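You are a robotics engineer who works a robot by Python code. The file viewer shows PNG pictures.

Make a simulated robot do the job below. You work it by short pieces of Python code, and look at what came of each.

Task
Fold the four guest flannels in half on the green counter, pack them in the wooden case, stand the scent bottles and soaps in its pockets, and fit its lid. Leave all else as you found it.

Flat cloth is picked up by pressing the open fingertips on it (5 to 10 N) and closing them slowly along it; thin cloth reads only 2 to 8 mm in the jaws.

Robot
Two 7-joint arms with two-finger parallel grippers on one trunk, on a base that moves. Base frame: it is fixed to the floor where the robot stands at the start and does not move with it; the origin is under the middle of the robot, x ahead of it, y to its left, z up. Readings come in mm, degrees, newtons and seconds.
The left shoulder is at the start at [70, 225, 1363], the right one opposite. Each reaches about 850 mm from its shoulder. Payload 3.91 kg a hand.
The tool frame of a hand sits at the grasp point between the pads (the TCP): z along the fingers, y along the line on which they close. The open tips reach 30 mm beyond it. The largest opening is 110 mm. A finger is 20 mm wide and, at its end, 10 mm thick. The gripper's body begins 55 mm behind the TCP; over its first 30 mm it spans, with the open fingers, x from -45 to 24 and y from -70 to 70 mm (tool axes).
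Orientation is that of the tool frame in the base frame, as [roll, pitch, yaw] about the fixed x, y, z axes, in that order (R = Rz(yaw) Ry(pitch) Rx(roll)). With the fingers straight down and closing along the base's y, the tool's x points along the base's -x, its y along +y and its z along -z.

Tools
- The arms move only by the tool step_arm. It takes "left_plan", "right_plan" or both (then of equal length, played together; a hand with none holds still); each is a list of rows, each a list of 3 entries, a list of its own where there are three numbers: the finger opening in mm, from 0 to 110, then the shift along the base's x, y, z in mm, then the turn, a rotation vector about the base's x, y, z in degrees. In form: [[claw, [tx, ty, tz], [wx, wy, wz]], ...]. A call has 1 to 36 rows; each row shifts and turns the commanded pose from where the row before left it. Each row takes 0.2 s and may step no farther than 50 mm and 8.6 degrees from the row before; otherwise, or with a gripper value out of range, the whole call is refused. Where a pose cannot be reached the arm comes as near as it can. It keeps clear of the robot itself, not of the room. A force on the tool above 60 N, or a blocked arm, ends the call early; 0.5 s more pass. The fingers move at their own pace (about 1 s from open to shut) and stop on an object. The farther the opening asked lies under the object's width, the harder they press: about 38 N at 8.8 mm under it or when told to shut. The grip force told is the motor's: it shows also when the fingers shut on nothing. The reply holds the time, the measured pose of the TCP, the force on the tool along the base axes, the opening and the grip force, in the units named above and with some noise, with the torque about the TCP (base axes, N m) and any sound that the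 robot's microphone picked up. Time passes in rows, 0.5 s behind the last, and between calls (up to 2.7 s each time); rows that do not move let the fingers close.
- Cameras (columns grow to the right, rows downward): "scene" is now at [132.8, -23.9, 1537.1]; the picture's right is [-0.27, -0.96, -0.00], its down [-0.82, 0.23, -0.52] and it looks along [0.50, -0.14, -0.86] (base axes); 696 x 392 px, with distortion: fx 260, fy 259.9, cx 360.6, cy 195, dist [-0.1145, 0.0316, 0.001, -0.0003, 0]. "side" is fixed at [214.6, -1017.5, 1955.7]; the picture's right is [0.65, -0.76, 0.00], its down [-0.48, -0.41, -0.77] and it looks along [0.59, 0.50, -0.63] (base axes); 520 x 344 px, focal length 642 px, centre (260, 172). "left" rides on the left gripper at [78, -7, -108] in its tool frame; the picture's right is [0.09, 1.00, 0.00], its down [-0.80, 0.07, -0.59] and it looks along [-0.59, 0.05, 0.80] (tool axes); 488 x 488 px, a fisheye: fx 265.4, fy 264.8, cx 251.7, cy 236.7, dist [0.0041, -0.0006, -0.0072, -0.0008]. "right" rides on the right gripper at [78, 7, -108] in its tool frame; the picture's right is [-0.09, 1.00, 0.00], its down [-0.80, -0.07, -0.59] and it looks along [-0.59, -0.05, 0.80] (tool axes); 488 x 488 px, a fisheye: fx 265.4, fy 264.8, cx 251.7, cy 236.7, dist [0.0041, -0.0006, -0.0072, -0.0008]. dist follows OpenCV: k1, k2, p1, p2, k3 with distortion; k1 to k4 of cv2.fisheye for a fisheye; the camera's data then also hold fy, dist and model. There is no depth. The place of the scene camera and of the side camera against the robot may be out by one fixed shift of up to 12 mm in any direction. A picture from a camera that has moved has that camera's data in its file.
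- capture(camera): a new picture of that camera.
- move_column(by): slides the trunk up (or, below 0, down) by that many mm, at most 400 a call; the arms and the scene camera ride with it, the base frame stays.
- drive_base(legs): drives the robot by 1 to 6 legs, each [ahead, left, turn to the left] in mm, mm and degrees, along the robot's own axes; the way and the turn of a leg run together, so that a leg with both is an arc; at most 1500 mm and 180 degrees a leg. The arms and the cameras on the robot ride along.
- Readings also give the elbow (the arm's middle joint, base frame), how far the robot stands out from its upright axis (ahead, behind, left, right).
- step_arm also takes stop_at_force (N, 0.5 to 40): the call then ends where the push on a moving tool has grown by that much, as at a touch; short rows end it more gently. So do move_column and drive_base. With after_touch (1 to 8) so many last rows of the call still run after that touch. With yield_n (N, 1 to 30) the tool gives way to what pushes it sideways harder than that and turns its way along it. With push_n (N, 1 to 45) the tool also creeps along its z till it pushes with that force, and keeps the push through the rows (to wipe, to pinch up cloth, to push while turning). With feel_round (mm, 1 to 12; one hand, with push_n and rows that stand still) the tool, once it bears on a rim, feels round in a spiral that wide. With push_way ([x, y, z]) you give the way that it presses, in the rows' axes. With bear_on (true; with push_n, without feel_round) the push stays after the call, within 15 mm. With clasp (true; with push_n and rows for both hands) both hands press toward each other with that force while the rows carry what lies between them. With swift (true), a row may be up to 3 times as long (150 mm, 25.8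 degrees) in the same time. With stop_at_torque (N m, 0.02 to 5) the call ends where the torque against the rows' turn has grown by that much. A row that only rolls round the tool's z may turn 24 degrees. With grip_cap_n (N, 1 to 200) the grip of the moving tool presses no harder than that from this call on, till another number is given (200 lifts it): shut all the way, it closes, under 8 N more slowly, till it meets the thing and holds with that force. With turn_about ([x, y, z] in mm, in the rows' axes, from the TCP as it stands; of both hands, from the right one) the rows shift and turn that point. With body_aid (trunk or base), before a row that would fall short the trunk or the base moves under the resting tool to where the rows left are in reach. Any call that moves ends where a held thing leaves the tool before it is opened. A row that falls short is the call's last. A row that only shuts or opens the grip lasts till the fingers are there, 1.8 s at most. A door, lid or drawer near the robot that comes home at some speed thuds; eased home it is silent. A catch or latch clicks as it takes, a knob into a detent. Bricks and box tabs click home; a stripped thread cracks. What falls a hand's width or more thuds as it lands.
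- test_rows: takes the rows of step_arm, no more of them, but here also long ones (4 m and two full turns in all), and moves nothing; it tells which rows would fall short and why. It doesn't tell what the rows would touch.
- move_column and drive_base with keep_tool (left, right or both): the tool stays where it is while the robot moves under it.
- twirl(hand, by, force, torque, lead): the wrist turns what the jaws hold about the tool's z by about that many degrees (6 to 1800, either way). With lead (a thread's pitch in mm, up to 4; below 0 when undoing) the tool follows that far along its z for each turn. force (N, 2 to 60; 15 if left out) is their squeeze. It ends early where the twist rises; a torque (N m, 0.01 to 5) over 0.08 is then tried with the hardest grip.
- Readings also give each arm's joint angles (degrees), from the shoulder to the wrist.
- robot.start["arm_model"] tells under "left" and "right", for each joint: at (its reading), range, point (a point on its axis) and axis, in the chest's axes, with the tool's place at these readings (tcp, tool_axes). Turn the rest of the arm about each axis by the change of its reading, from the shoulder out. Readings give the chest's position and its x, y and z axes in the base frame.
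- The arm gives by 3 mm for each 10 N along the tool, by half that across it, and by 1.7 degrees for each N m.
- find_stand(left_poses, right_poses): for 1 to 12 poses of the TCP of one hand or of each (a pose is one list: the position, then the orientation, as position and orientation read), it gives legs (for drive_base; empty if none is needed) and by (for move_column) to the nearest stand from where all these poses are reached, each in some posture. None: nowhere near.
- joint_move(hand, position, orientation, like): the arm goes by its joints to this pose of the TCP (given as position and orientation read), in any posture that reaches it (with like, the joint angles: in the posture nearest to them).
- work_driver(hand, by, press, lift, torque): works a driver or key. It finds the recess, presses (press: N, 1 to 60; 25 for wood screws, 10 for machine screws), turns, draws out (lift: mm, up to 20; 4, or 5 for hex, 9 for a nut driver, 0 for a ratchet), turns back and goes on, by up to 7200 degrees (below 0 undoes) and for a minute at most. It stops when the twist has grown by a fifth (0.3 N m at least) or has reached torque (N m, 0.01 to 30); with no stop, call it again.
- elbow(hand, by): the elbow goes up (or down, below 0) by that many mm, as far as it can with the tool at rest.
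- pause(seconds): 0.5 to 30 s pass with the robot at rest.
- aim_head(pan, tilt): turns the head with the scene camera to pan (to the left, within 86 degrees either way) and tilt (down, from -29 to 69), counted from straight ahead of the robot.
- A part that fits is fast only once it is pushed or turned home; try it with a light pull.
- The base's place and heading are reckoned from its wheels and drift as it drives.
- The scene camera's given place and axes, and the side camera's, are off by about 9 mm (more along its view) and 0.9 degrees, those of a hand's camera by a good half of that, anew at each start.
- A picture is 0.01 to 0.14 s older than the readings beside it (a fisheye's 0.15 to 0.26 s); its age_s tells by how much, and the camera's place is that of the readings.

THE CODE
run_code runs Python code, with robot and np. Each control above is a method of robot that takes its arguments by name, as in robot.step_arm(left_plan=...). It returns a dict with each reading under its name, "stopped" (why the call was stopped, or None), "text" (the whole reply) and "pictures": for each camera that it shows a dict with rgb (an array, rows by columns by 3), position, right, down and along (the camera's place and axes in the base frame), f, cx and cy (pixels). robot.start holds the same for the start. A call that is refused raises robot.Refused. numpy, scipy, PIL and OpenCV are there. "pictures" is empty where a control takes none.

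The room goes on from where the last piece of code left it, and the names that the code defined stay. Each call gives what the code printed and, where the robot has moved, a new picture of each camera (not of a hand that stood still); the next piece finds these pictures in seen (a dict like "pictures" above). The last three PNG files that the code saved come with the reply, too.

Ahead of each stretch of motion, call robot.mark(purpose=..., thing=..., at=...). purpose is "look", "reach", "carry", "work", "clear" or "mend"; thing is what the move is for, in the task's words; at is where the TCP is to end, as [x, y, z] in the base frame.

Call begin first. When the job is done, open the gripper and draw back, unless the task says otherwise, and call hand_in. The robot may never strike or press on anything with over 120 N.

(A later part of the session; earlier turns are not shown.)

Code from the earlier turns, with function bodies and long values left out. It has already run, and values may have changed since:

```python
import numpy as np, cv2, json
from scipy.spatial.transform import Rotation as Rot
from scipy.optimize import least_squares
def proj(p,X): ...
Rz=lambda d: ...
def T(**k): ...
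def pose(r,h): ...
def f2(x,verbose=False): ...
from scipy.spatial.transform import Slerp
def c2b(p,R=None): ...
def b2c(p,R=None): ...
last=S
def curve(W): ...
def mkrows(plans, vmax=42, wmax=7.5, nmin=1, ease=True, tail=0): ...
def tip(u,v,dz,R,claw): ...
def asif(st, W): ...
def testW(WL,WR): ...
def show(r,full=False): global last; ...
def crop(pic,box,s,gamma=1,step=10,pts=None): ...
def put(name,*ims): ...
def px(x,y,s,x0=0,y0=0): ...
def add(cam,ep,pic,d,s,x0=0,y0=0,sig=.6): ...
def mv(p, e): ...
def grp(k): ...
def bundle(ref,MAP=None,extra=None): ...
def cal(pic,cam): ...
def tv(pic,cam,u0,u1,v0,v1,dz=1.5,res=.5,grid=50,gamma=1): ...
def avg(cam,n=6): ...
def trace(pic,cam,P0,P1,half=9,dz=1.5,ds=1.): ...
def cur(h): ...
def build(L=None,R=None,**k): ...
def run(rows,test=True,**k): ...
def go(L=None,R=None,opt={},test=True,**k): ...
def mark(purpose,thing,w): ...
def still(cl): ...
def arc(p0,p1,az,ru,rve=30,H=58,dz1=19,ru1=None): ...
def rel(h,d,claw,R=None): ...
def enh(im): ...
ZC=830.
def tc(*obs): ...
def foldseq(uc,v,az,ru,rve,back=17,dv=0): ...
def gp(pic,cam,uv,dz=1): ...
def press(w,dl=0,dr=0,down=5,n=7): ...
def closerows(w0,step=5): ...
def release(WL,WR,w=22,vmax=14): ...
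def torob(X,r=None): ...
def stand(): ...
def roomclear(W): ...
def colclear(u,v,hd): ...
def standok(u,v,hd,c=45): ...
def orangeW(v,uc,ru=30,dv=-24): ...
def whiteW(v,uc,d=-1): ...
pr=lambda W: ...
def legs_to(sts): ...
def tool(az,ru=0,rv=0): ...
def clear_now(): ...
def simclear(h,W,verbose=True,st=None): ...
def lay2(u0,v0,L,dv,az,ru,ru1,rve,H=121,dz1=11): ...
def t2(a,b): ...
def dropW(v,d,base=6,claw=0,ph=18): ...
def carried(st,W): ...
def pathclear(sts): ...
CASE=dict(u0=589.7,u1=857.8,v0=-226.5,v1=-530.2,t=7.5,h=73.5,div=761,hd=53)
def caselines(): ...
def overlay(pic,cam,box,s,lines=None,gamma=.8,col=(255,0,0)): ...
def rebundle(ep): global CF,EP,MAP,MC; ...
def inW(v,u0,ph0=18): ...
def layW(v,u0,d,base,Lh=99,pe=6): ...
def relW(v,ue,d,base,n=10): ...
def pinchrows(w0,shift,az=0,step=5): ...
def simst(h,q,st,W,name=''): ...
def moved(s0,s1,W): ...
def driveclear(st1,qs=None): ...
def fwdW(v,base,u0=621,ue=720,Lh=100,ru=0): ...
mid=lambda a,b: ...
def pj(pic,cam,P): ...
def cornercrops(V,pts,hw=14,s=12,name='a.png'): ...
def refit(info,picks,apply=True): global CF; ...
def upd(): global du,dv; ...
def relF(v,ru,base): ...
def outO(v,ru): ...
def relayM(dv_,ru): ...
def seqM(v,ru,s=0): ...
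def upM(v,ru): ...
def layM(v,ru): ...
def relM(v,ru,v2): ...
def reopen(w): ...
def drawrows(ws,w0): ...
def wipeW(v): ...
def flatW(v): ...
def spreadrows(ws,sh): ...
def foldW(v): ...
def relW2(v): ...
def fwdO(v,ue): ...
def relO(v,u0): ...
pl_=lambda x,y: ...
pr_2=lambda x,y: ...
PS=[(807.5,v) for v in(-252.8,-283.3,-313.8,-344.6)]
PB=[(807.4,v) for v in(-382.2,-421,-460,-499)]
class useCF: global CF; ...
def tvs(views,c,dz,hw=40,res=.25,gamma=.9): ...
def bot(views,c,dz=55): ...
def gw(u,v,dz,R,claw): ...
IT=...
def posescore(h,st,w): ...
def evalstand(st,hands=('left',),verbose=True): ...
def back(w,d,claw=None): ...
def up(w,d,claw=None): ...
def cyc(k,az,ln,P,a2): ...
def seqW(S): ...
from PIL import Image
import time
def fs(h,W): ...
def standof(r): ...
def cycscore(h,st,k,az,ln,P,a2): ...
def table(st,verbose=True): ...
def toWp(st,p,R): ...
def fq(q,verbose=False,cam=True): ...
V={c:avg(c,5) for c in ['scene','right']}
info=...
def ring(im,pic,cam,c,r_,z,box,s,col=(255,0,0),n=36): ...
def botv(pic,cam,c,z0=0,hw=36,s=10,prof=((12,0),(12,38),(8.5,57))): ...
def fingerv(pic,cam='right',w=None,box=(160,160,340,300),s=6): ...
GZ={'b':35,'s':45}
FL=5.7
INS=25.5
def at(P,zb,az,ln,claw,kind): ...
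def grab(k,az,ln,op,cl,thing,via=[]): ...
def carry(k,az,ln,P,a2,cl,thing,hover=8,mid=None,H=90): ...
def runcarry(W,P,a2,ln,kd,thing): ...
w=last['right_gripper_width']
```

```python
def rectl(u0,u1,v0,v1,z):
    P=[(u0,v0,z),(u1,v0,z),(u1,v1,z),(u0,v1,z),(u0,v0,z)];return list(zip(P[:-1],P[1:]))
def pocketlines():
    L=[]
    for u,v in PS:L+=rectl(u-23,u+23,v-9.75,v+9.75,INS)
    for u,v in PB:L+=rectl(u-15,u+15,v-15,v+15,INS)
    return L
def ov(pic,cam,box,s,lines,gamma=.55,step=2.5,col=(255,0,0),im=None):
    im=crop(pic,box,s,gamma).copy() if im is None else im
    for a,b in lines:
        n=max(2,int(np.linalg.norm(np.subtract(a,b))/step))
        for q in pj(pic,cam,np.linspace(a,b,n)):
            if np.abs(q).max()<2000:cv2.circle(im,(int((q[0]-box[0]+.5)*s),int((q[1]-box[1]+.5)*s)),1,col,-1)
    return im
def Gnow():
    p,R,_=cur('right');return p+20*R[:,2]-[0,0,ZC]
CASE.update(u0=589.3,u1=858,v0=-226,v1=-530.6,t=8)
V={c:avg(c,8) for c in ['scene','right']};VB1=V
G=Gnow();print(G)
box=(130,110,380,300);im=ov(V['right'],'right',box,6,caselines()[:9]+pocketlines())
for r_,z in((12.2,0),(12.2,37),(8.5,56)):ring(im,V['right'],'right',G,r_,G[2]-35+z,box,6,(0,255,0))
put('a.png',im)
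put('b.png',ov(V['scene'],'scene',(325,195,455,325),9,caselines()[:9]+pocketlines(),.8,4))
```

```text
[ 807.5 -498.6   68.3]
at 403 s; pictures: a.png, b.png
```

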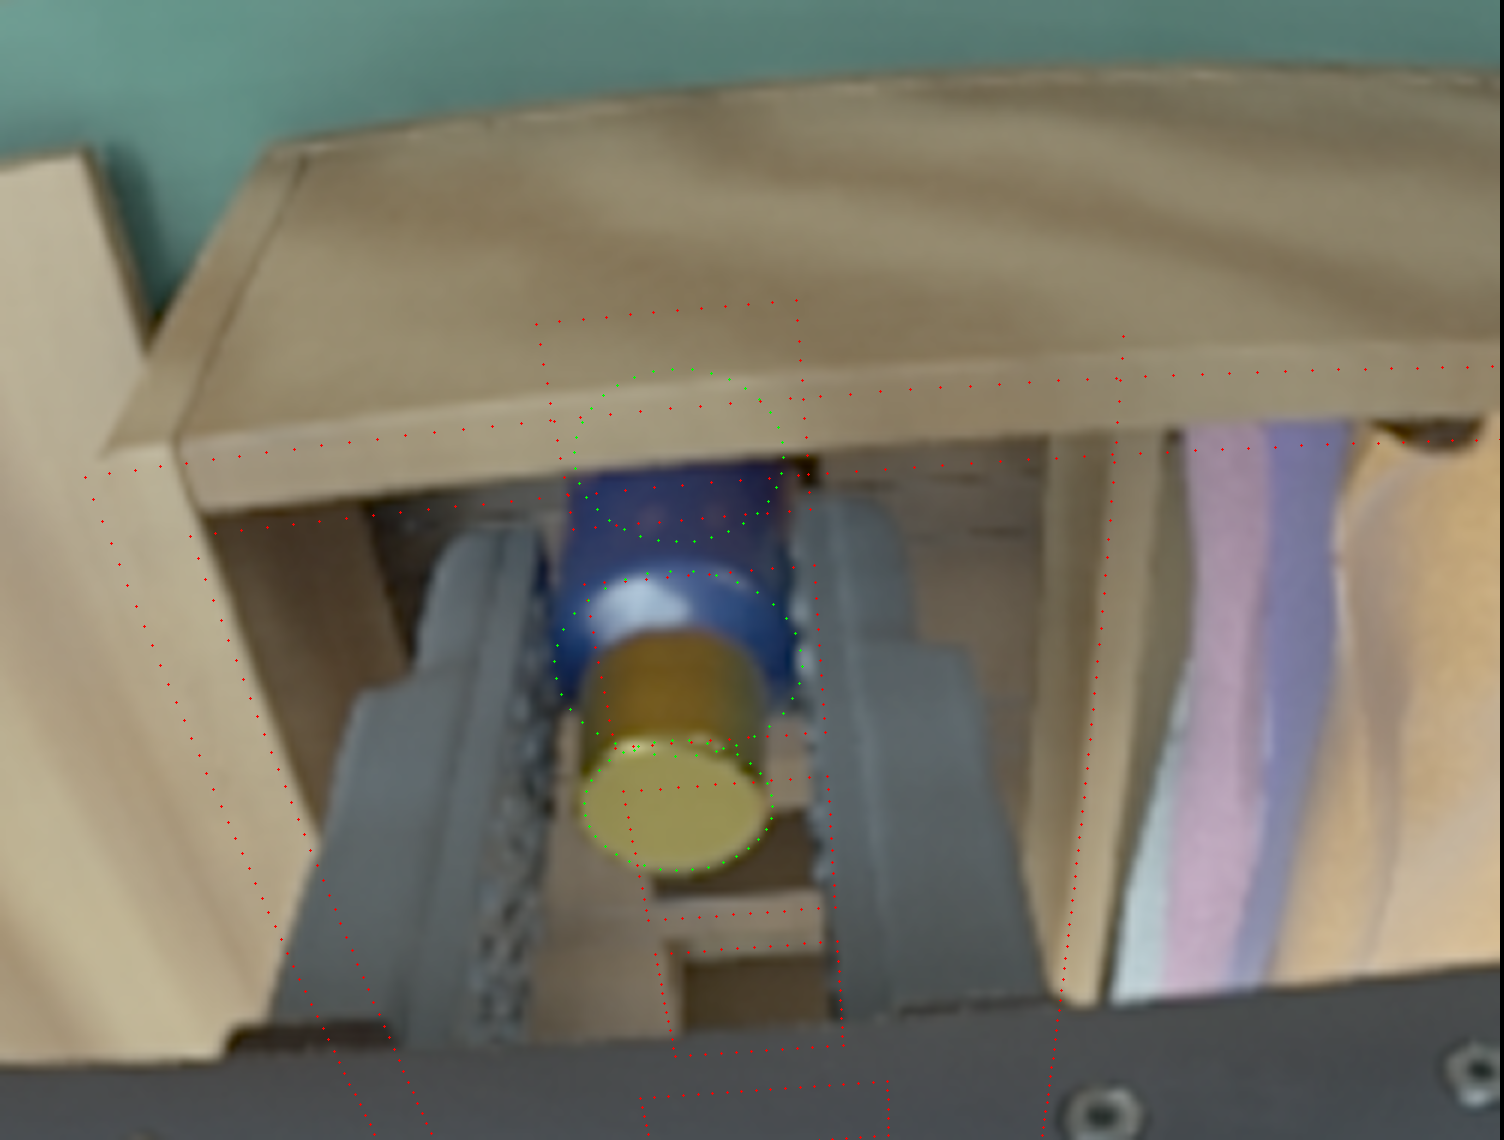

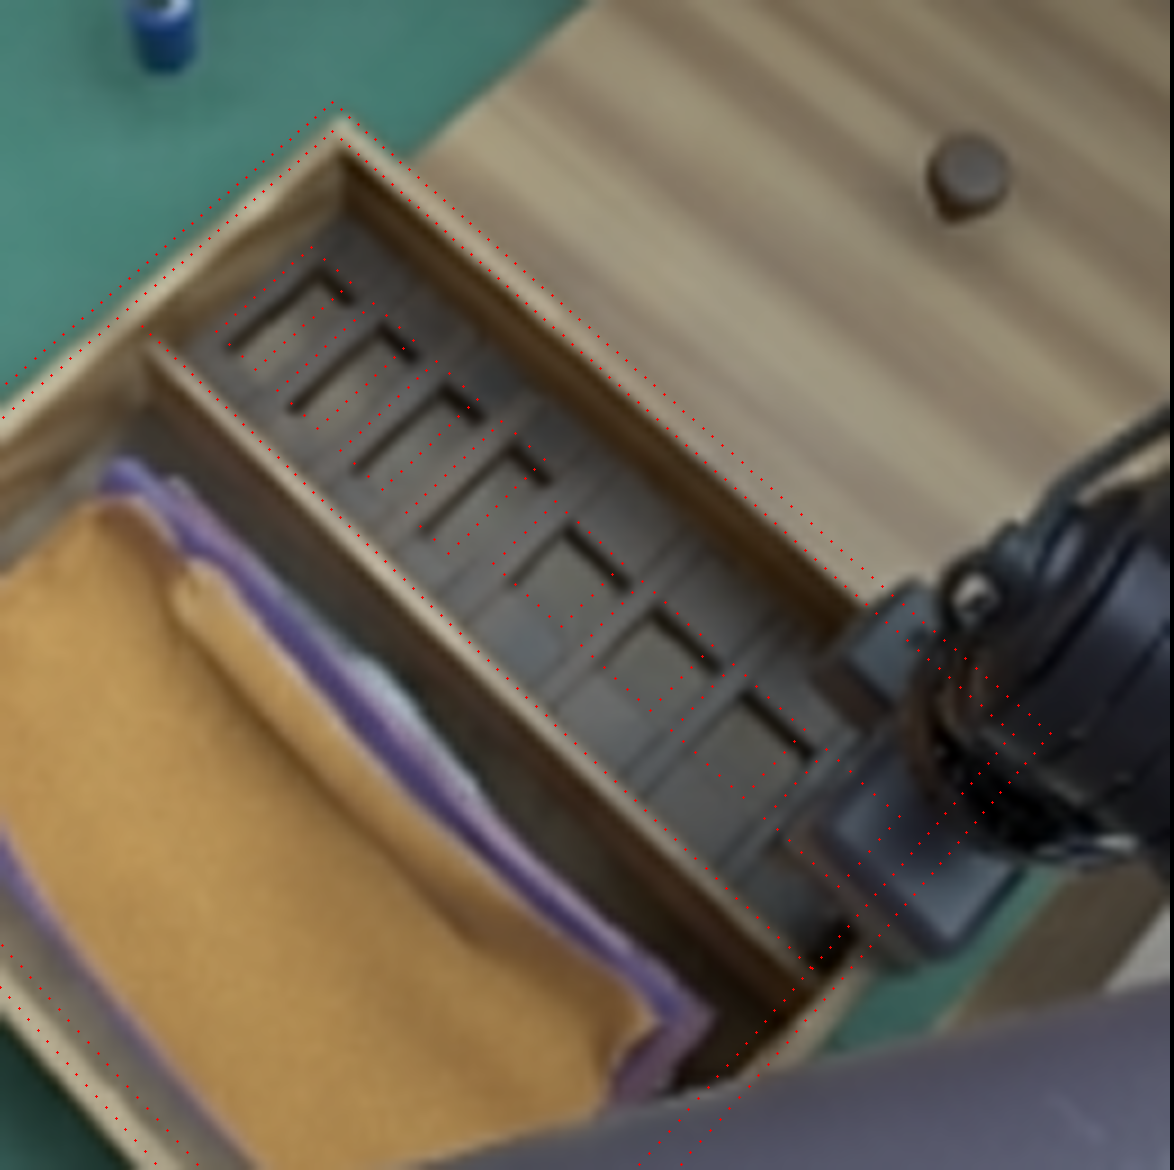

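```python
def fitoff(pic,cam,box,s,pts=(),lns=(),sz=1.0,yaw=False,c0=(807,-380)):
    # pts: [(P3,(x,y))]; lns: [((A,B),(x,y))]: the picked pixel lies on the line A-B
    def X(P,x):
        P=np.array(P,float).reshape(-1,3);o=np.r_[c0,0];return (P-o)@Rz(x[3]).T+o+x[:3]
    def pxy(a):return np.array([a[0]/s-.5+box[0],a[1]/s-.5+box[1]])
    def res(x):
        o=[]
        for P,a in pts:o+=list(pj(pic,cam,X(P,x))[0]-pxy(a))
        for (A,B),a in lns:
            Q=pj(pic,cam,X(np.linspace(A,B,200),x));d=Q-pxy(a);k=min(np.argmin((d**2).sum(1)),198);t_=Q[k+1]-Q[k];t_/=np.linalg.norm(t_);o.append(t_[0]*d[k][1]-t_[1]*d[k][0])
        return np.r_[o,x[2]/sz*.5,x[3]*(1 if yaw else 50)]
    r=least_squares(res,[0,0,0,0.],diff_step=None,x_scale=[1,1,1,.2]);print('offset',r.x.round(2),'res',res(r.x).round(1));return r.x
pts=[((858,-530.6,73.4),(101,453)),((858,-530.6,0),(273,143)),((850,-522.6,73.4),(203,515)),((822.4,-397.2,INS),(668,940))]
lns=[(((600,-522.6,73.4),(850,-522.6,73.4)),(1100,433)),(((600,-522.6,73.4),(850,-522.6,73.4)),(1400,418)),(((600,-530.6,0),(858,-530.6,0)),(1100,68)),(((850,-522.6,73.4),(850,-300,73.4)),(310,820)),
(((764,-522,53),(764,-300,53)),(1117,470)),(((759,-522,53),(759,-300,53)),(1165,470)),(((759,-522,53),(759,-300,53)),(1113,980)),(((790,-406,INS),(825,-406,INS)),(740,893)),(((792.4,-520,INS),(792.4,-470,INS)),(818,470))]
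x=fitoff(V['right'],'right',box,6,pts,lns,yaw=True,c0=PB[3])
```

```text
offset [-2.6 -2.6  0.7  0.2] res [-0.3  0.5 -0.2 -1.4  0.6  0.3  0.6  1.2 -0.1 -0.4  2.3 -1.6  0.8  1.2  2.6 -2.4 -2.   0.3  0.2]
at 403 s; pictures: none, as the robot has not moved
```

```python
def bp(pic,cam,box,s,a,z):return gp(pic,cam,(a[0]/s-.5+box[0],a[1]/s-.5+box[1]),z)
for P,a in pts:print(P,bp(V['right'],'right',box,6,a,P[2]))
for (A,B),a in lns:print(A,bp(V['right'],'right',box,6,a,A[2]))
put('a.png',tv(V['right'],'right',760,860,-520,-360,dz=INS,res=.16,grid=20,gamma=.5),tv(V['right'],'right',740,880,-545,-385,dz=73.4,res=.16,grid=20,gamma=.6))
```

```text
(858, -530.6, 73.4) [ 855.6 -532.9]
(858, -530.6, 0) [ 855.9 -531.5]
(850, -522.6, 73.4) [ 848.1 -524.8]
(822.4, -397.2, 25.5) [ 819.9 -400.8]
(600, -522.6, 73.4) [ 767.9 -524.9]
(600, -522.6, 73.4) [ 739.6 -525.2]
(600, -530.6, 0) [ 752.  -531.2]
(850, -522.6, 73.4) [ 848.8 -484.2]
(764, -522, 53) [ 760.7 -506.4]
(759, -522, 53) [ 755.5 -506.1]
(759, -522, 53) [ 753.6 -417.6]
(790, -406, 25.5) [ 807.3 -411.3]
(792.4, -520, 25.5) [ 791.2 -490. ]
at 403 s; pictures: none, as the robot has not moved
```

```python
def lower(P,az,ln,cl,kd,zb=FL-.8,F=7):
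    G=Gnow();z0=G[2]-GZ[kd]
    W=[at(P,min(z0-2,INS+4),az,ln,cl,kd),at(P,INS-6,az,ln,cl,kd),at(P,zb,az,ln,cl,kd)]
    r=go(None,W,opt=dict(stop_at_force=F),vmax=6,ease=False,tail=0);print('foot at',(Gnow()-[0,0,GZ[kd]]).round(1));return r
OFF=np.array([-2.1,-2.3])
r=lower(PB[3]+OFF,-90,8,19,'b')
```

```text
rows 5
t 405.3 stopped stopped in row 5 (right hand): the force on the tool changed by as much as was asked; the commanded pose now lies on the row's line, as far along as the tool got base [988.8, -557.4, 54.2] chest z 1411.3
left tip(c) [ 244.7 -197.8  954.1] z-axis [-0.37, 0.06, -0.93] az -44.5 F [0.8, 1.4, 0.6] w 26.2 g 0.0 q [-40, 27, 4, 125, 40, -97, 47] elb [ 147. -507. 1194.]
right tip(c) [ 805.2 -499.7  861.7] z-axis [-0.0, 0.14, -0.99] az -90.0 F [0.7, -0.5, 0.1] w 24.4 g 21.9 q [59, 63, -124, 122, -25, -42, 96] elb [1025. -667. 1324.]
  > right joints allow a turn about the tool's z of: [80.0, -280.0]
  > stopped in row 5 (right hand): the force on the tool changed by as much as was asked; the commanded pose now lies on the row's line, as far along as the tool got
foot at [ 805.2 -501.2    6.6]
at 405 s; pictures: scene, right, side
```

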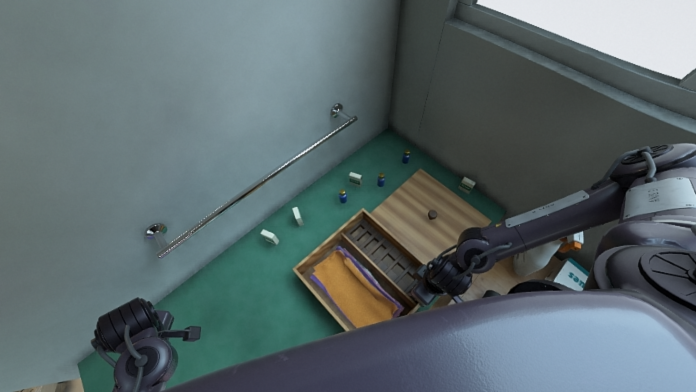

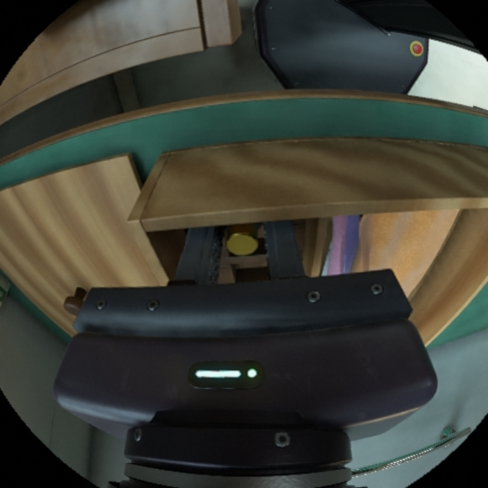

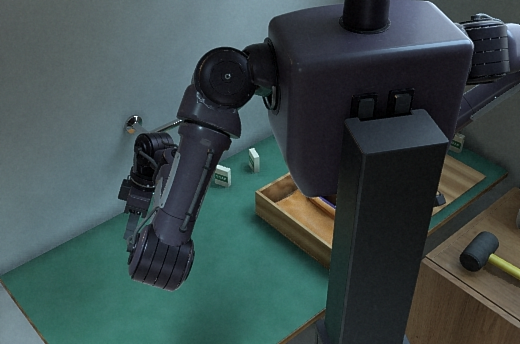

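```python
FL=6.0
def letgo(op,thing,H=58):
    w0=cur('right');W=[back(w0,18,op),up(back(w0,30,op),H-30*abs(w0[1][2,2]))];return W
def nextgrab(op0,thing0,k,az,ln,op,cl,thing,mids=None,H=58,dry=False):
    w0=cur('right');w1=up(w0,22,op0);w2=up(w0,H,op0)
    g=at(IT[k],0,az,ln,op,k[0]);pre=back(g,72);d=pre[0]-w2[0];d[2]=0;d/=np.linalg.norm(d)
    w2=(w2[0]+d*8,w2[1],op0);zt=max(w2[0][2],pre[0][2])+8
    w3=(np.r_[(w2[0]+d*40)[:2],zt],w2[1],op)
    W=[w1,w2]+(mids or [w3])+[pre,back(g,30),g]
    simclear('right',W)
    rows=build(None,W,vmax=36);rows['right_plan']=still([op0])+[[max(op0,r_[0]) if i<3 else r_[0]]+r_[1:] for i,r_ in enumerate(rows['right_plan'])]+still([op,cl,cl])
    print(T(**rows))
    if dry:return W
    P=rows['right_plan']
    mark('clear',thing0,w2);
    if 'every row' not in T(**rows):return None
    r=run({'right_plan':P[:1]},test=False)
    mark('reach',thing,g);r=run({'right_plan':P[1:]},test=False);return r
r=nextgrab(33,'scent bottle','b2',-90,12,42,19,'scent bottle')
w=last['right_gripper_width']
if 20<w<27:
    W=carry('b2',-90,12,PB[2]+OFF,-90,19,'scent bottle');r=runcarry(W,PB[2]+OFF,-90,12,'b','scent bottle')
```

```text
right wall,rail,back,counter [100.  52. 156. 104.] err 0.0 q [ 63.  11. -98.  45. -50. -10.  92.]
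every row is in reach
t 406.0 stopped None base [988.8, -557.4, 54.2] chest z 1411.3
left tip(c) [ 244.6 -198.   954.1] z-axis [-0.37, 0.06, -0.93] az -44.5 F [0.8, 1.4, 0.9] w 26.2 g 0.1 q [-40, 27, 4, 125, 40, -97, 47] elb [ 147. -507. 1194.]
right tip(c) [ 805.6 -500.4  861.4] z-axis [-0.0, 0.14, -0.99] az -90.0 F [0.6, -0.4, 0.5] w 33.4 g 0.0 q [59, 63, -124, 122, -25, -42, 96] elb [1025. -667. 1325.]
  > right joints allow a turn about the tool's z of: [80.0, -280.0]
t 411.3 stopped None base [988.8, -557.4, 54.2] chest z 1411.2
left tip(c) [ 243.7 -197.3  953.7] z-axis [-0.37, 0.06, -0.93] az -44.5 F [0.2, 1.3, 0.4] w 26.2 g 0.0 q [-40, 27, 5, 125, 40, -97, 47] elb [ 146. -508. 1194.]
right tip(c) [ 860.4 -128.2  854.7] z-axis [0.0, 0.2, -0.98] az -89.9 F [1.0, -0.6, -1.2] w 24.4 g 22.8 q [68, 12, -108, 50, -48, -6, 101] elb [ 906. -431. 1293.]
  > right joints allow a turn about the tool's z of: [190.0, -300.0]
right wall,rail,back,counter [100.  50. 158. 104.] err 0.0 q [  51.   65. -108.  123.  -32.  -42.   95.]
rows 17
t 415.4 stopped None base [988.8, -557.4, 54.2] chest z 1411.2
left tip(c) [ 244.5 -198.   954.2] z-axis [-0.37, 0.06, -0.93] az -44.5 F [0.6, 1.6, 0.8] w 26.2 g 0.1 q [-40, 27, 4, 125, 40, -97, 47] elb [ 147. -507. 1194.]
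right tip(c) [ 805.1 -460.7  889.1] z-axis [-0.0, 0.21, -0.98] az -89.9 F [0.1, -1.0, -0.6] w 24.4 g 22.1 q [61, 64, -120, 124, -29, -42, 98] elb [1027. -663. 1331.]
  > right joints allow a turn about the tool's z of: [80.0, -280.0]
at 415 s; pictures: scene, right, side
```

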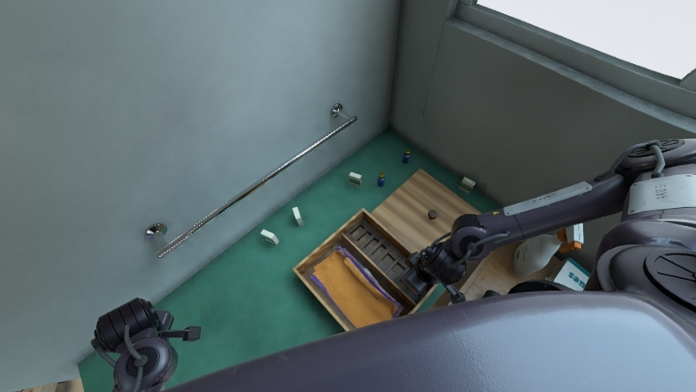

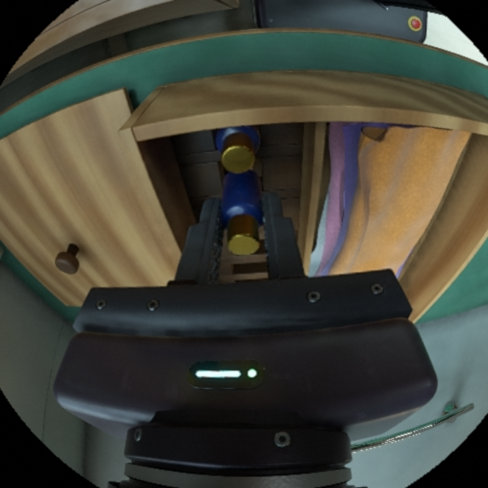

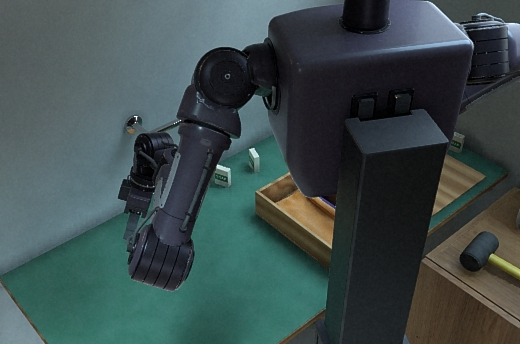

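```python
def shiftl(L,o):return [(np.add(a,[o[0],o[1],0]),np.add(b,[o[0],o[1],0])) for a,b in L]
def checkb(off,box=(170,100,330,295),s=6,placed=[]):
    global V
    V={'right':avg('right',10)};G=Gnow();print('G',G.round(1))
    im=ov(V['right'],'right',box,s,shiftl(caselines()[:8]+pocketlines(),off),.45)
    for r_,z in((12.2,0),(12.2,37),(8.5,56)):ring(im,V['right'],'right',G,r_,G[2]-35+z,box,s,(0,255,0))
    for c in placed:ring(im,V['right'],'right',c,8.5,FL+56,box,s,(0,255,255))
    put('a.png',im,tv(V['right'],'right',770,845,G[1]-50,G[1]+110,dz=INS,res=.14,grid=20,gamma=.45));return box
box=checkb(OFF,placed=[PB[3]+OFF])
```

```text
G [ 805.1 -462.8   68.8]
at 415 s; pictures: none, as the robot has not moved
```

```python
import os;print(os.getcwd(),[(f,os.path.getsize(f),round(time.time()-os.path.getmtime(f))) for f in os.listdir('.') if f.endswith('.png')][:20])
im=Image.open('a.png');print(im.size);im.convert('RGB').save('b.png')
```

```text
/workdir/runs/start0 [('a.png', 885206, 8), ('c.png', 789669, 268), ('left.png', 671813, 7411), ('b.png', 822255, 150), ('right.png', 432592, 7411)]
(2111, 1170)
at 415 s; pictures: none, as the robot has not moved
```

```python
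def checkb(off,box=(170,100,330,295),s=5,placed=[]):
    global V
    V={'right':avg('right',10)};G=Gnow();print('G',G.round(1))
    im=ov(V['right'],'right',box,s,shiftl(caselines()[:8]+pocketlines(),off),.45)
    for r_,z in((12.2,0),(12.2,37),(8.5,56)):ring(im,V['right'],'right',G,r_,G[2]-35+z,box,s,(0,255,0))
    for c in placed:ring(im,V['right'],'right',c,8.5,FL+56,box,s,(0,255,255))
    put('a.png',im);put('b.png',tv(V['right'],'right',770,845,G[1]-50,G[1]+110,dz=INS,res=.14,grid=20,gamma=.45));return box
box=checkb(OFF,placed=[PB[3]+OFF])
```

```text
G [ 805.1 -462.8   68.8]
at 415 s; pictures: a.png, b.png
```

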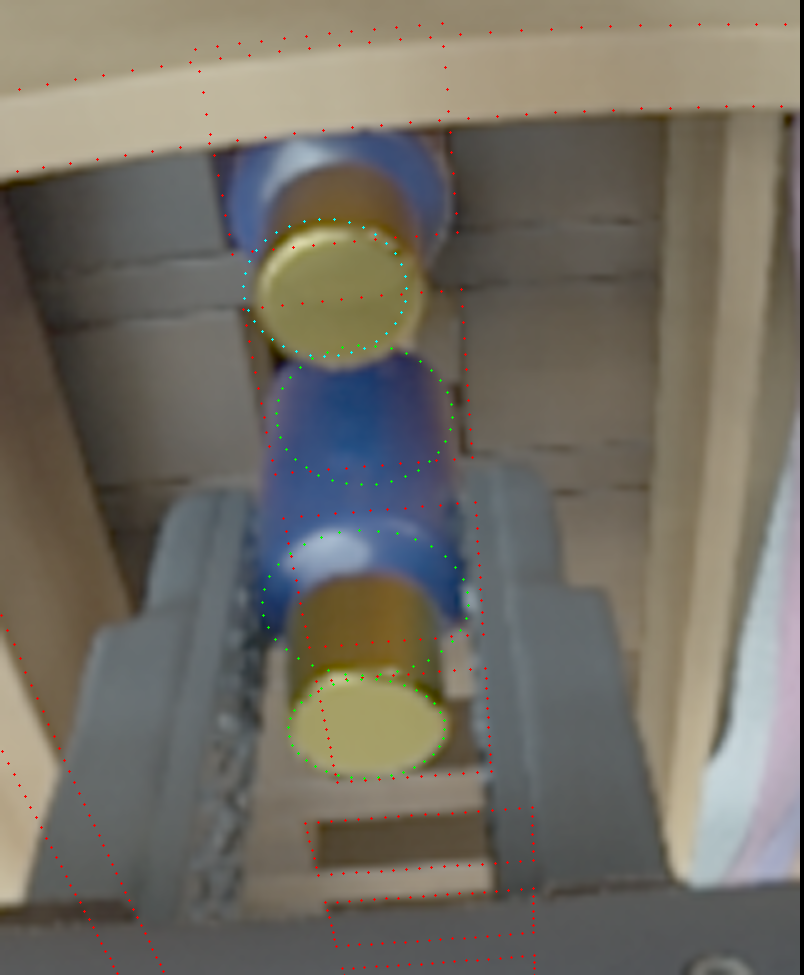

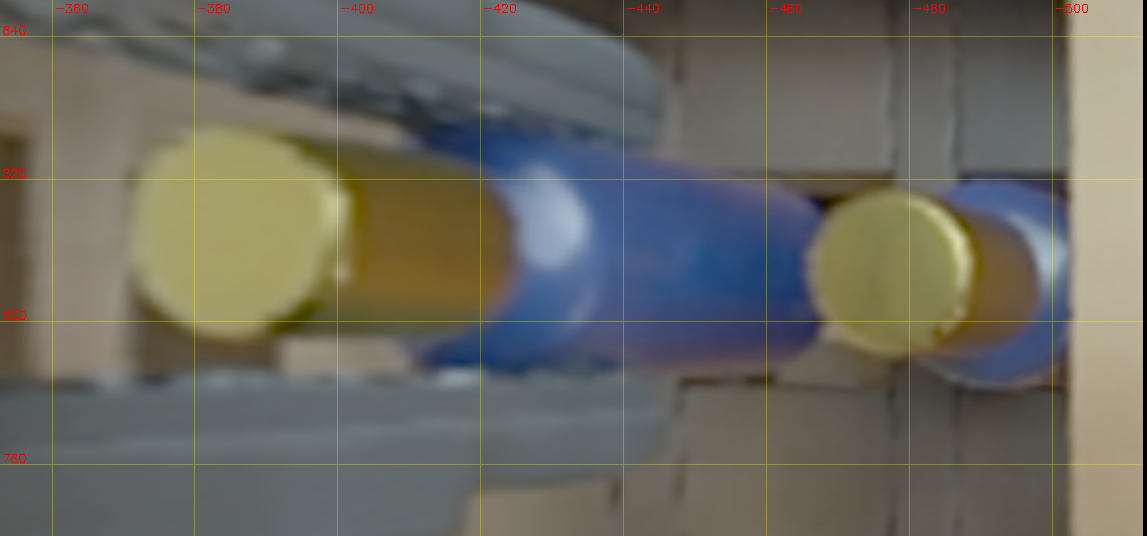

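```python
LOG=[]
_run0=run
def run(rows,test=True,**k):
    r=_run0(rows,test,**k)
    if r:LOG.append(r)
    return r
PBm={3:np.array([805.6,-501.6]),2:np.array([805.9,-462.7]),1:np.array([805.9,-423.7]),0:np.array([805.9,-384.8])}
r=lower(PBm[2],-90,12,19,'b',zb=FL-.3)
print(list(r['pictures'].keys()))
if Gnow()[2]-35<9:
    r=nextgrab(33,'scent bottle','b3',-105,15,44,19,'scent bottle')
    w=last['right_gripper_width']
    if 20<w<27:
        W=carry('b3',-105,15,PBm[1],-90,19,'scent bottle');r=runcarry(W,PBm[1],-90,15,'b','scent bottle')
        box=checkb([-1.5,-2.7],placed=[PBm[2]])
```

```text
rows 5
t 416.9 stopped None base [988.8, -557.4, 54.2] chest z 1411.2
left tip(c) [ 244.6 -197.9  954.1] z-axis [-0.37, 0.06, -0.93] az -44.5 F [0.6, 1.6, 0.7] w 26.2 g 0.1 q [-40, 27, 4, 125, 40, -97, 47] elb [ 147. -507. 1194.]
right tip(c) [ 805.9 -460.   860.7] z-axis [-0.0, 0.21, -0.98] az -89.9 F [0.8, 0.5, 2.2] w 24.4 g 22.5 q [58, 61, -121, 119, -23, -41, 95] elb [1023. -654. 1317.]
  > right joints allow a turn about the tool's z of: [80.0, -280.0]
foot at [ 805.9 -462.1    5.4]
[]
right wall,rail,back,counter [135.  90. 156. 103.] err 0.0 q [ 62.  25. -95.  45. -46.  -7.  94.]
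every row is in reach
t 417.7 stopped None base [988.8, -557.4, 54.2] chest z 1411.2
left tip(c) [ 244.5 -197.9  954.1] z-axis [-0.37, 0.06, -0.93] az -44.5 F [0.4, 1.3, 0.7] w 26.2 g 0.0 q [-40, 27, 4, 125, 40, -97, 47] elb [ 147. -507. 1194.]
right tip(c) [ 805.4 -459.8  860.7] z-axis [-0.0, 0.21, -0.98] az -90.4 F [0.0, 0.0, -0.1] w 33.4 g 0.1 q [58, 60, -121, 119, -24, -42, 96] elb [1023. -654. 1316.]
  > right joints allow a turn about the tool's z of: [80.0, -280.0]
t 422.0 stopped None base [988.8, -557.4, 54.2] chest z 1411.2
left tip(c) [ 244.4 -197.7  954. ] z-axis [-0.37, 0.06, -0.93] az -44.5 F [0.6, 1.6, 0.7] w 26.2 g 0.0 q [-40, 27, 5, 125, 40, -97, 47] elb [ 146. -508. 1194.]
right tip(c) [1000.5 -169.8  855.3] z-axis [0.07, 0.25, -0.97] az -105.4 F [1.9, -0.3, 0.1] w 24.4 g 21.9 q [67, 27, -106, 52, -42, -4, 104] elb [ 961. -484. 1299.]
  > right joints allow a turn about the tool's z of: [220.0, -300.0]
right wall,rail,back,counter [134.  79. 157. 103.] err 0.0 q [  52.   62. -106.  120.  -32.  -41.   96.]
rows 16
t 425.3 stopped None base [988.8, -557.4, 54.2] chest z 1411.7
left tip(c) [ 244.4 -197.9  954.1] z-axis [-0.37, 0.06, -0.93] az -44.5 F [0.9, 1.5, 0.7] w 26.2 g 0.1 q [-40, 27, 4, 125, 40, -97, 47] elb [ 147. -507. 1194.]
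right tip(c) [ 806.  -421.6  888.7] z-axis [-0.0, 0.26, -0.97] az -89.9 F [0.3, 0.9, -0.5] w 24.2 g 22.2 q [62, 60, -118, 121, -28, -41, 100] elb [1025. -644. 1325.]
  > right joints allow a turn about the tool's z of: [80.0, -280.0]
G [ 806.  -424.2   68.4]
at 425 s; pictures: scene, right, side, a.png, b.png
```

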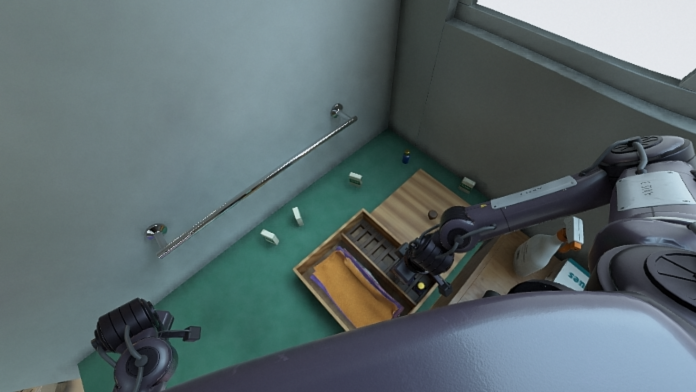

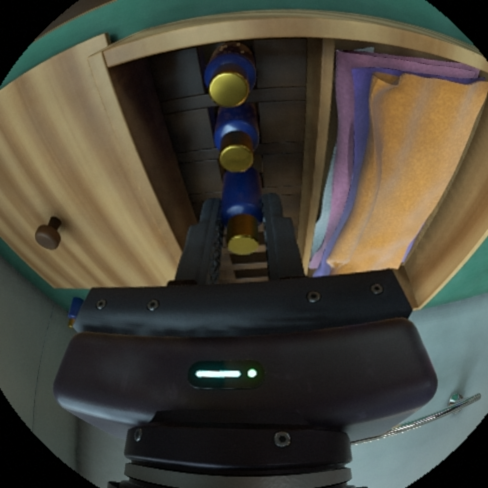

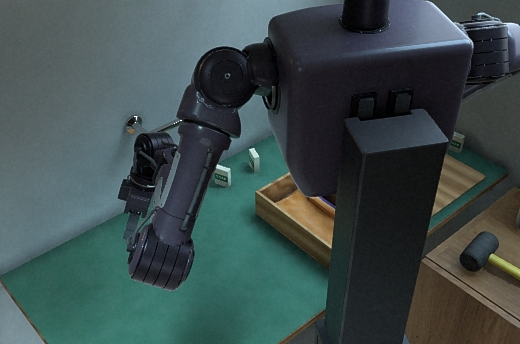

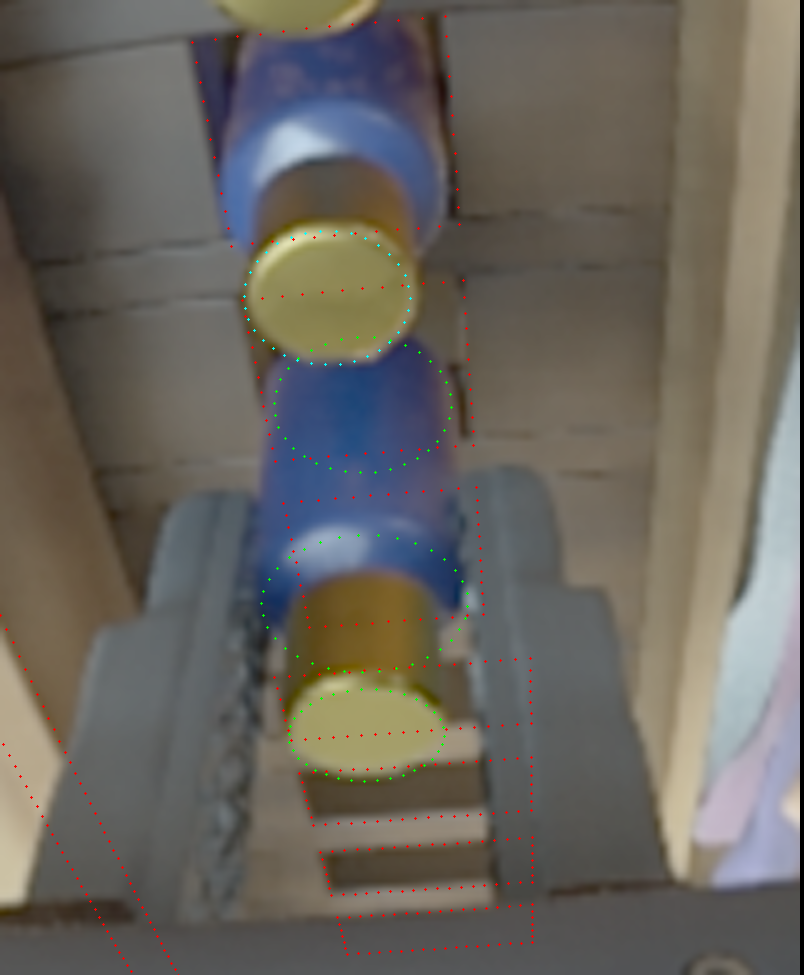

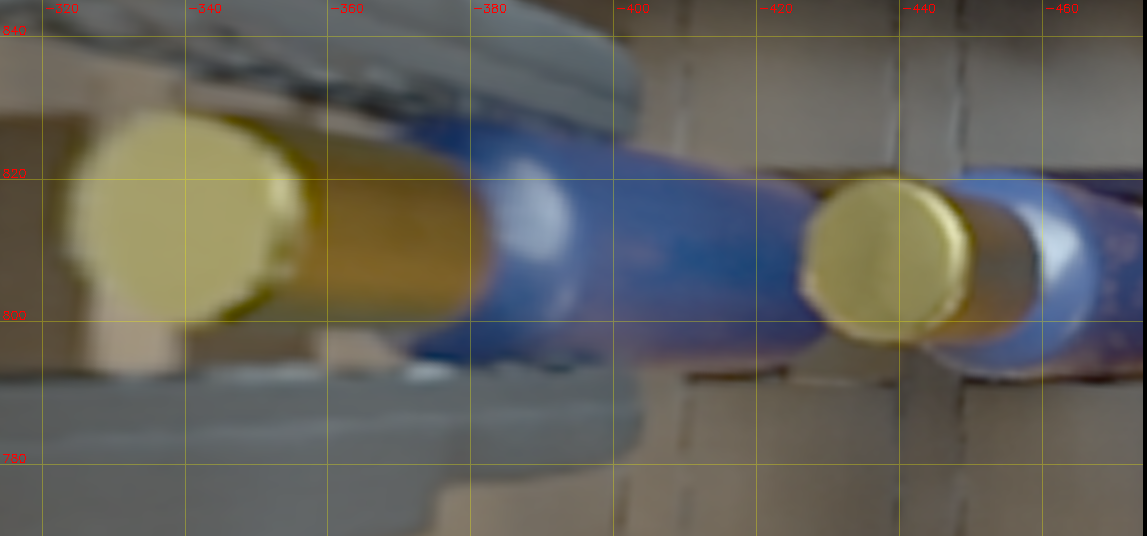

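```python
PBm[1]=np.array([806.3,-424.3]);PBm[0]=np.array([806.6,-385.6])
r=lower(PBm[1],-90,15,19,'b',zb=FL)
if Gnow()[2]-35<9:
    GZ['b']=36
    r=nextgrab(33,'scent bottle','b4',-130,28,46,19,'scent bottle')
    w=last['right_gripper_width']
    if r and 20<w<27:
        W=carry('b4',-130,28,PBm[0],-90,19,'scent bottle');r=runcarry(W,PBm[0],-90,28,'b','scent bottle')
        V={'right':avg('right',10)};G=Gnow();print(G)
        box=(170,100,330,295);im=ov(V['right'],'right',box,5,shiftl(caselines()[:8]+pocketlines(),[-1,-3.5]),.45)
        for r_,z in((12.2,0),(12.2,37),(8.5,56)):ring(im,V['right'],'right',G,r_,G[2]-36+z,box,5,(0,255,0))
        put('a.png',im);put('b.png',tv(V['right'],'right',770,845,G[1]-50,G[1]+140,dz=INS,res=.14,grid=20,gamma=.45))
```

```text
rows 5
t 427.1 stopped None base [988.8, -557.4, 54.2] chest z 1411.7
left tip(c) [ 244.5 -197.8  954.1] z-axis [-0.37, 0.06, -0.93] az -44.5 F [1.0, 1.5, 0.8] w 26.2 g 0.0 q [-40, 27, 4, 125, 40, -97, 47] elb [ 147. -507. 1194.]
right tip(c) [ 806.  -421.6  861.3] z-axis [-0.0, 0.26, -0.97] az -89.9 F [1.2, -0.3, -0.3] w 24.2 g 22.0 q [58, 57, -119, 116, -23, -40, 96] elb [1021. -637. 1311.]
  > right joints allow a turn about the tool's z of: [90.0, -280.0]
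foot at [ 806.  -424.2    6. ]
right wall,rail,back,counter [126. 110.  41.  92.] err 0.0 q [ 59.  17. -90.  14. -32.  -3.  98.]
every row is in reach
t 428.0 stopped None base [988.8, -557.4, 54.2] chest z 1411.7
left tip(c) [ 244.5 -197.9  954.1] z-axis [-0.37, 0.06, -0.93] az -44.5 F [1.1, 1.5, 0.6] w 26.2 g 0.0 q [-40, 27, 4, 125, 40, -97, 47] elb [ 147. -507. 1194.]
right tip(c) [ 805.6 -421.6  860.8] z-axis [-0.0, 0.26, -0.97] az -89.9 F [1.1, -0.6, 0.3] w 33.4 g 0.0 q [58, 57, -119, 116, -23, -40, 96] elb [1020. -636. 1311.]
  > right joints allow a turn about the tool's z of: [90.0, -280.0]
t 434.1 stopped None base [988.8, -557.4, 54.2] chest z 1410.6
left tip(c) [ 244.5 -197.8  954.1] z-axis [-0.37, 0.06, -0.93] az -44.5 F [0.5, 1.8, 0.1] w 26.2 g 0.1 q [-40, 27, 5, 125, 40, -97, 47] elb [ 146. -508. 1194.]
right tip(c) [1149.5 -163.8  856.6] z-axis [0.3, 0.36, -0.88] az -130.1 F [-0.5, 0.4, -0.9] w 24.2 g 22.6 q [62, 25, -101, 29, -30, -4, 111] elb [ 949. -486. 1275.]
  > right joints allow a turn about the tool's z of: [310.0, -320.0]
right wall,rail,back,counter [126.  96.  39.  91.] err 0.0 q [  43.   64. -104.  118.   -6.  -40.   75.]
rows 19
t 438.7 stopped None base [988.8, -557.4, 54.2] chest z 1411.8
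left tip(c) [ 244.5 -197.9  954.1] z-axis [-0.37, 0.06, -0.93] az -44.5 F [0.6, 1.1, 0.1] w 26.2 g 0.0 q [-40, 27, 4, 125, 40, -97, 47] elb [ 147. -507. 1194.]
right tip(c) [ 806.6 -379.6  890.7] z-axis [0.0, 0.47, -0.88] az -90.3 F [1.5, 0.2, -1.1] w 24.2 g 22.4 q [58, 61, -122, 119, -1, -41, 81] elb [1023. -654. 1317.]
  > right joints allow a turn about the tool's z of: [100.0, -260.0]
[ 806.5 -384.3   69.5]
at 439 s; pictures: scene, right, side, a.png, b.png
```

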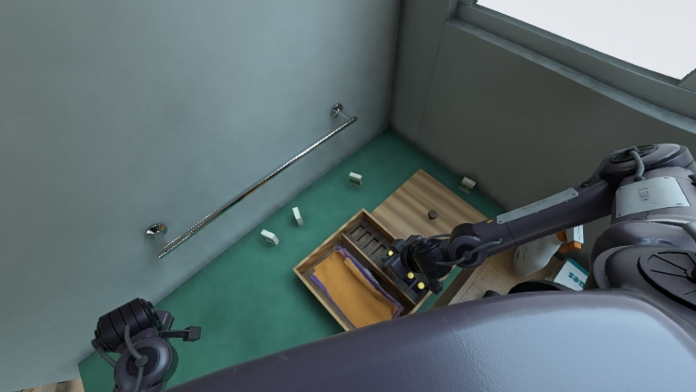

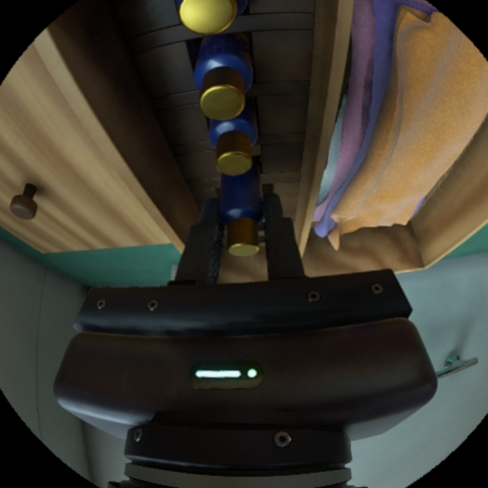

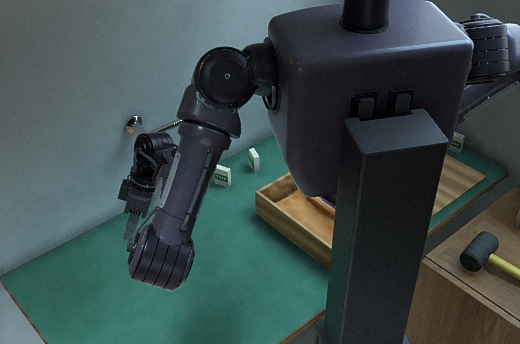

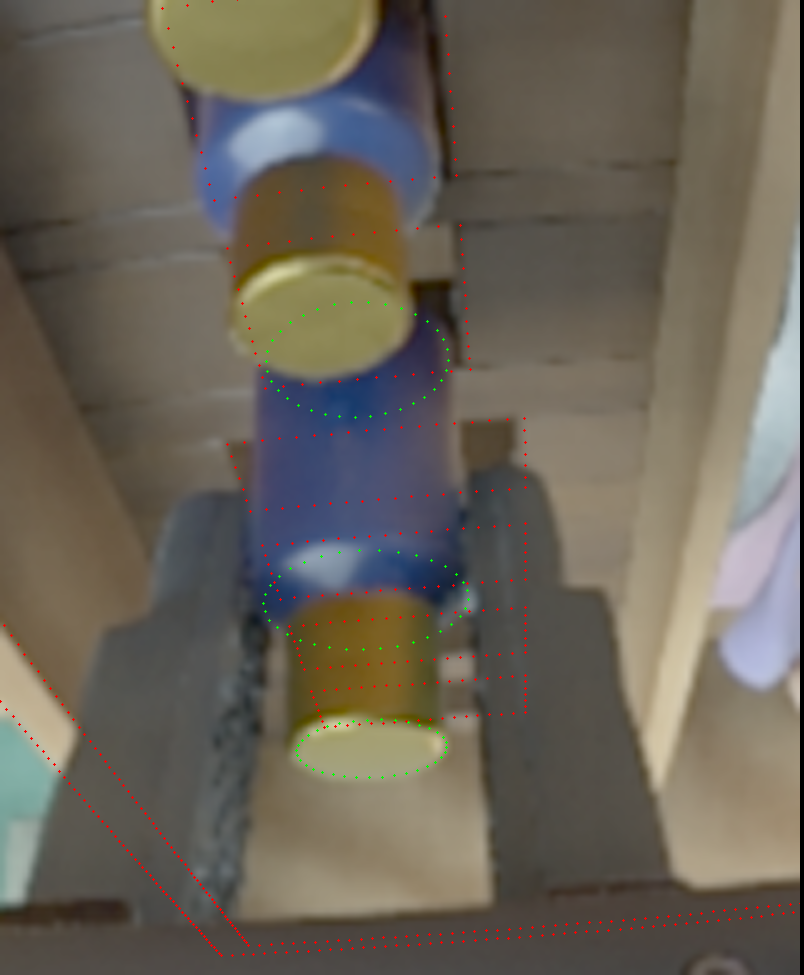

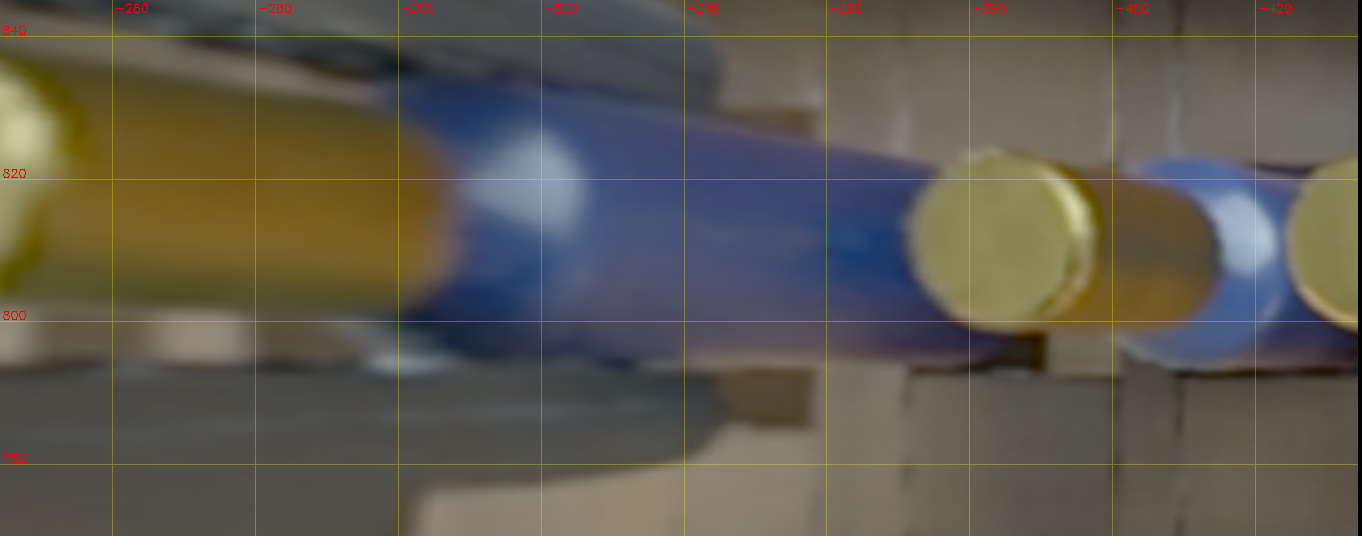

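```python
PBm[0]=np.array([807,-385.5])
r=lower(PBm[0],-90,28,19,'b',zb=FL-.2)
GZ['s']=46
def tohover(op0,thing0,k,az,ln,op,thing,mids=None,H=58,d0=62,dry=False):
    w0=cur('right');w1=up(w0,22,op0);w2=up(w0,H,op0)
    g=at(IT[k],0,az,ln,op,k[0]);pre=back(g,d0);d=pre[0]-w2[0];d[2]=0;d/=np.linalg.norm(d)
    w2=(w2[0]+d*8,w2[1],op0);zt=max(w2[0][2],pre[0][2])+8
    sl=Slerp([0,1],Rot.from_matrix([w2[1],pre[1]]));b2_=back(g,d0+28)
    W=[w1,w2]+(mids or [(np.r_[(w2[0]+d*45)[:2],zt],sl(.1).as_matrix(),op)])+[b2_,pre]
    simclear('right',W)
    rows=build(None,W,vmax=38,tail=2);P=[[max(op0,r_[0]) if i<3 else r_[0]]+r_[1:] for i,r_ in enumerate(rows['right_plan'])]
    t_=T(right_plan=P);print(t_,len(P))
    if dry or 'every row' not in t_:return W
    mark('clear',thing0,w2);r=run({'right_plan':still([op0])},test=False)
    mark('reach',thing,g);return run({'right_plan':P},test=False)
def boxl(c,azl,z0=0,L=41,Tk=14,H=55):
    a=np.array([np.cos(np.radians(azl)),np.sin(np.radians(azl)),0]);b=np.array([-a[1],a[0],0]);c=np.array([c[0],c[1],z0])
    P=[c+a*L/2*i+b*Tk/2*j for i,j in((1,1),(1,-1),(-1,-1),(-1,1))];Z=np.array([0,0,H]);out=[]
    for i in range(4):out+=[(P[i],P[(i+1)%4]),(P[i]+Z,P[(i+1)%4]+Z),(P[i],P[i]+Z)]
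    return out
AZ={'s1':-67,'s2':-111,'s3':-67,'s4':-83}
def soapv(k,s=8,hw=55,new=True):
    global V,box
    if new:V={'right':avg('right',10)}
    uv=pj(V['right'],'right',[*IT[k],30])[0];box=(int(uv[0])-hw,int(uv[1])-hw,int(uv[0])+hw,int(uv[1])+hw)
    put('a.png',ov(V['right'],'right',box,s,boxl(IT[k],AZ[k]),.7,2));print(box)
if Gnow()[2]-36<9:
    r=tohover(33,'scent bottle','s4',-173,27,62,'soap');soapv('s4')
```

```text
rows 5
t 439.9 stopped stopped in row 3 (right hand): the force on the tool changed by as much as was asked; the commanded pose now lies on the row's line, as far along as the tool got base [988.8, -557.4, 54.2] chest z 1411.7
left tip(c) [ 244.9 -197.5  954. ] z-axis [-0.37, 0.06, -0.93] az -44.5 F [0.3, 1.9, 0.2] w 26.2 g 0.0 q [-40, 27, 4, 125, 40, -97, 47] elb [ 147. -507. 1194.]
right tip(c) [ 806.9 -380.9  881.5] z-axis [-0.0, 0.47, -0.88] az -89.8 F [0.6, 0.6, -0.3] w 24.2 g 22.2 q [57, 60, -122, 118, 0, -40, 80] elb [1022. -653. 1313.]
  > right joints allow a turn about the tool's z of: [100.0, -260.0]
  > stopped in row 3 (right hand): the force on the tool changed by as much as was asked; the commanded pose now lies on the row's line, as far along as the tool got
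foot at [ 806.9 -385.6   24.3]
at 440 s; pictures: scene, right, side
```

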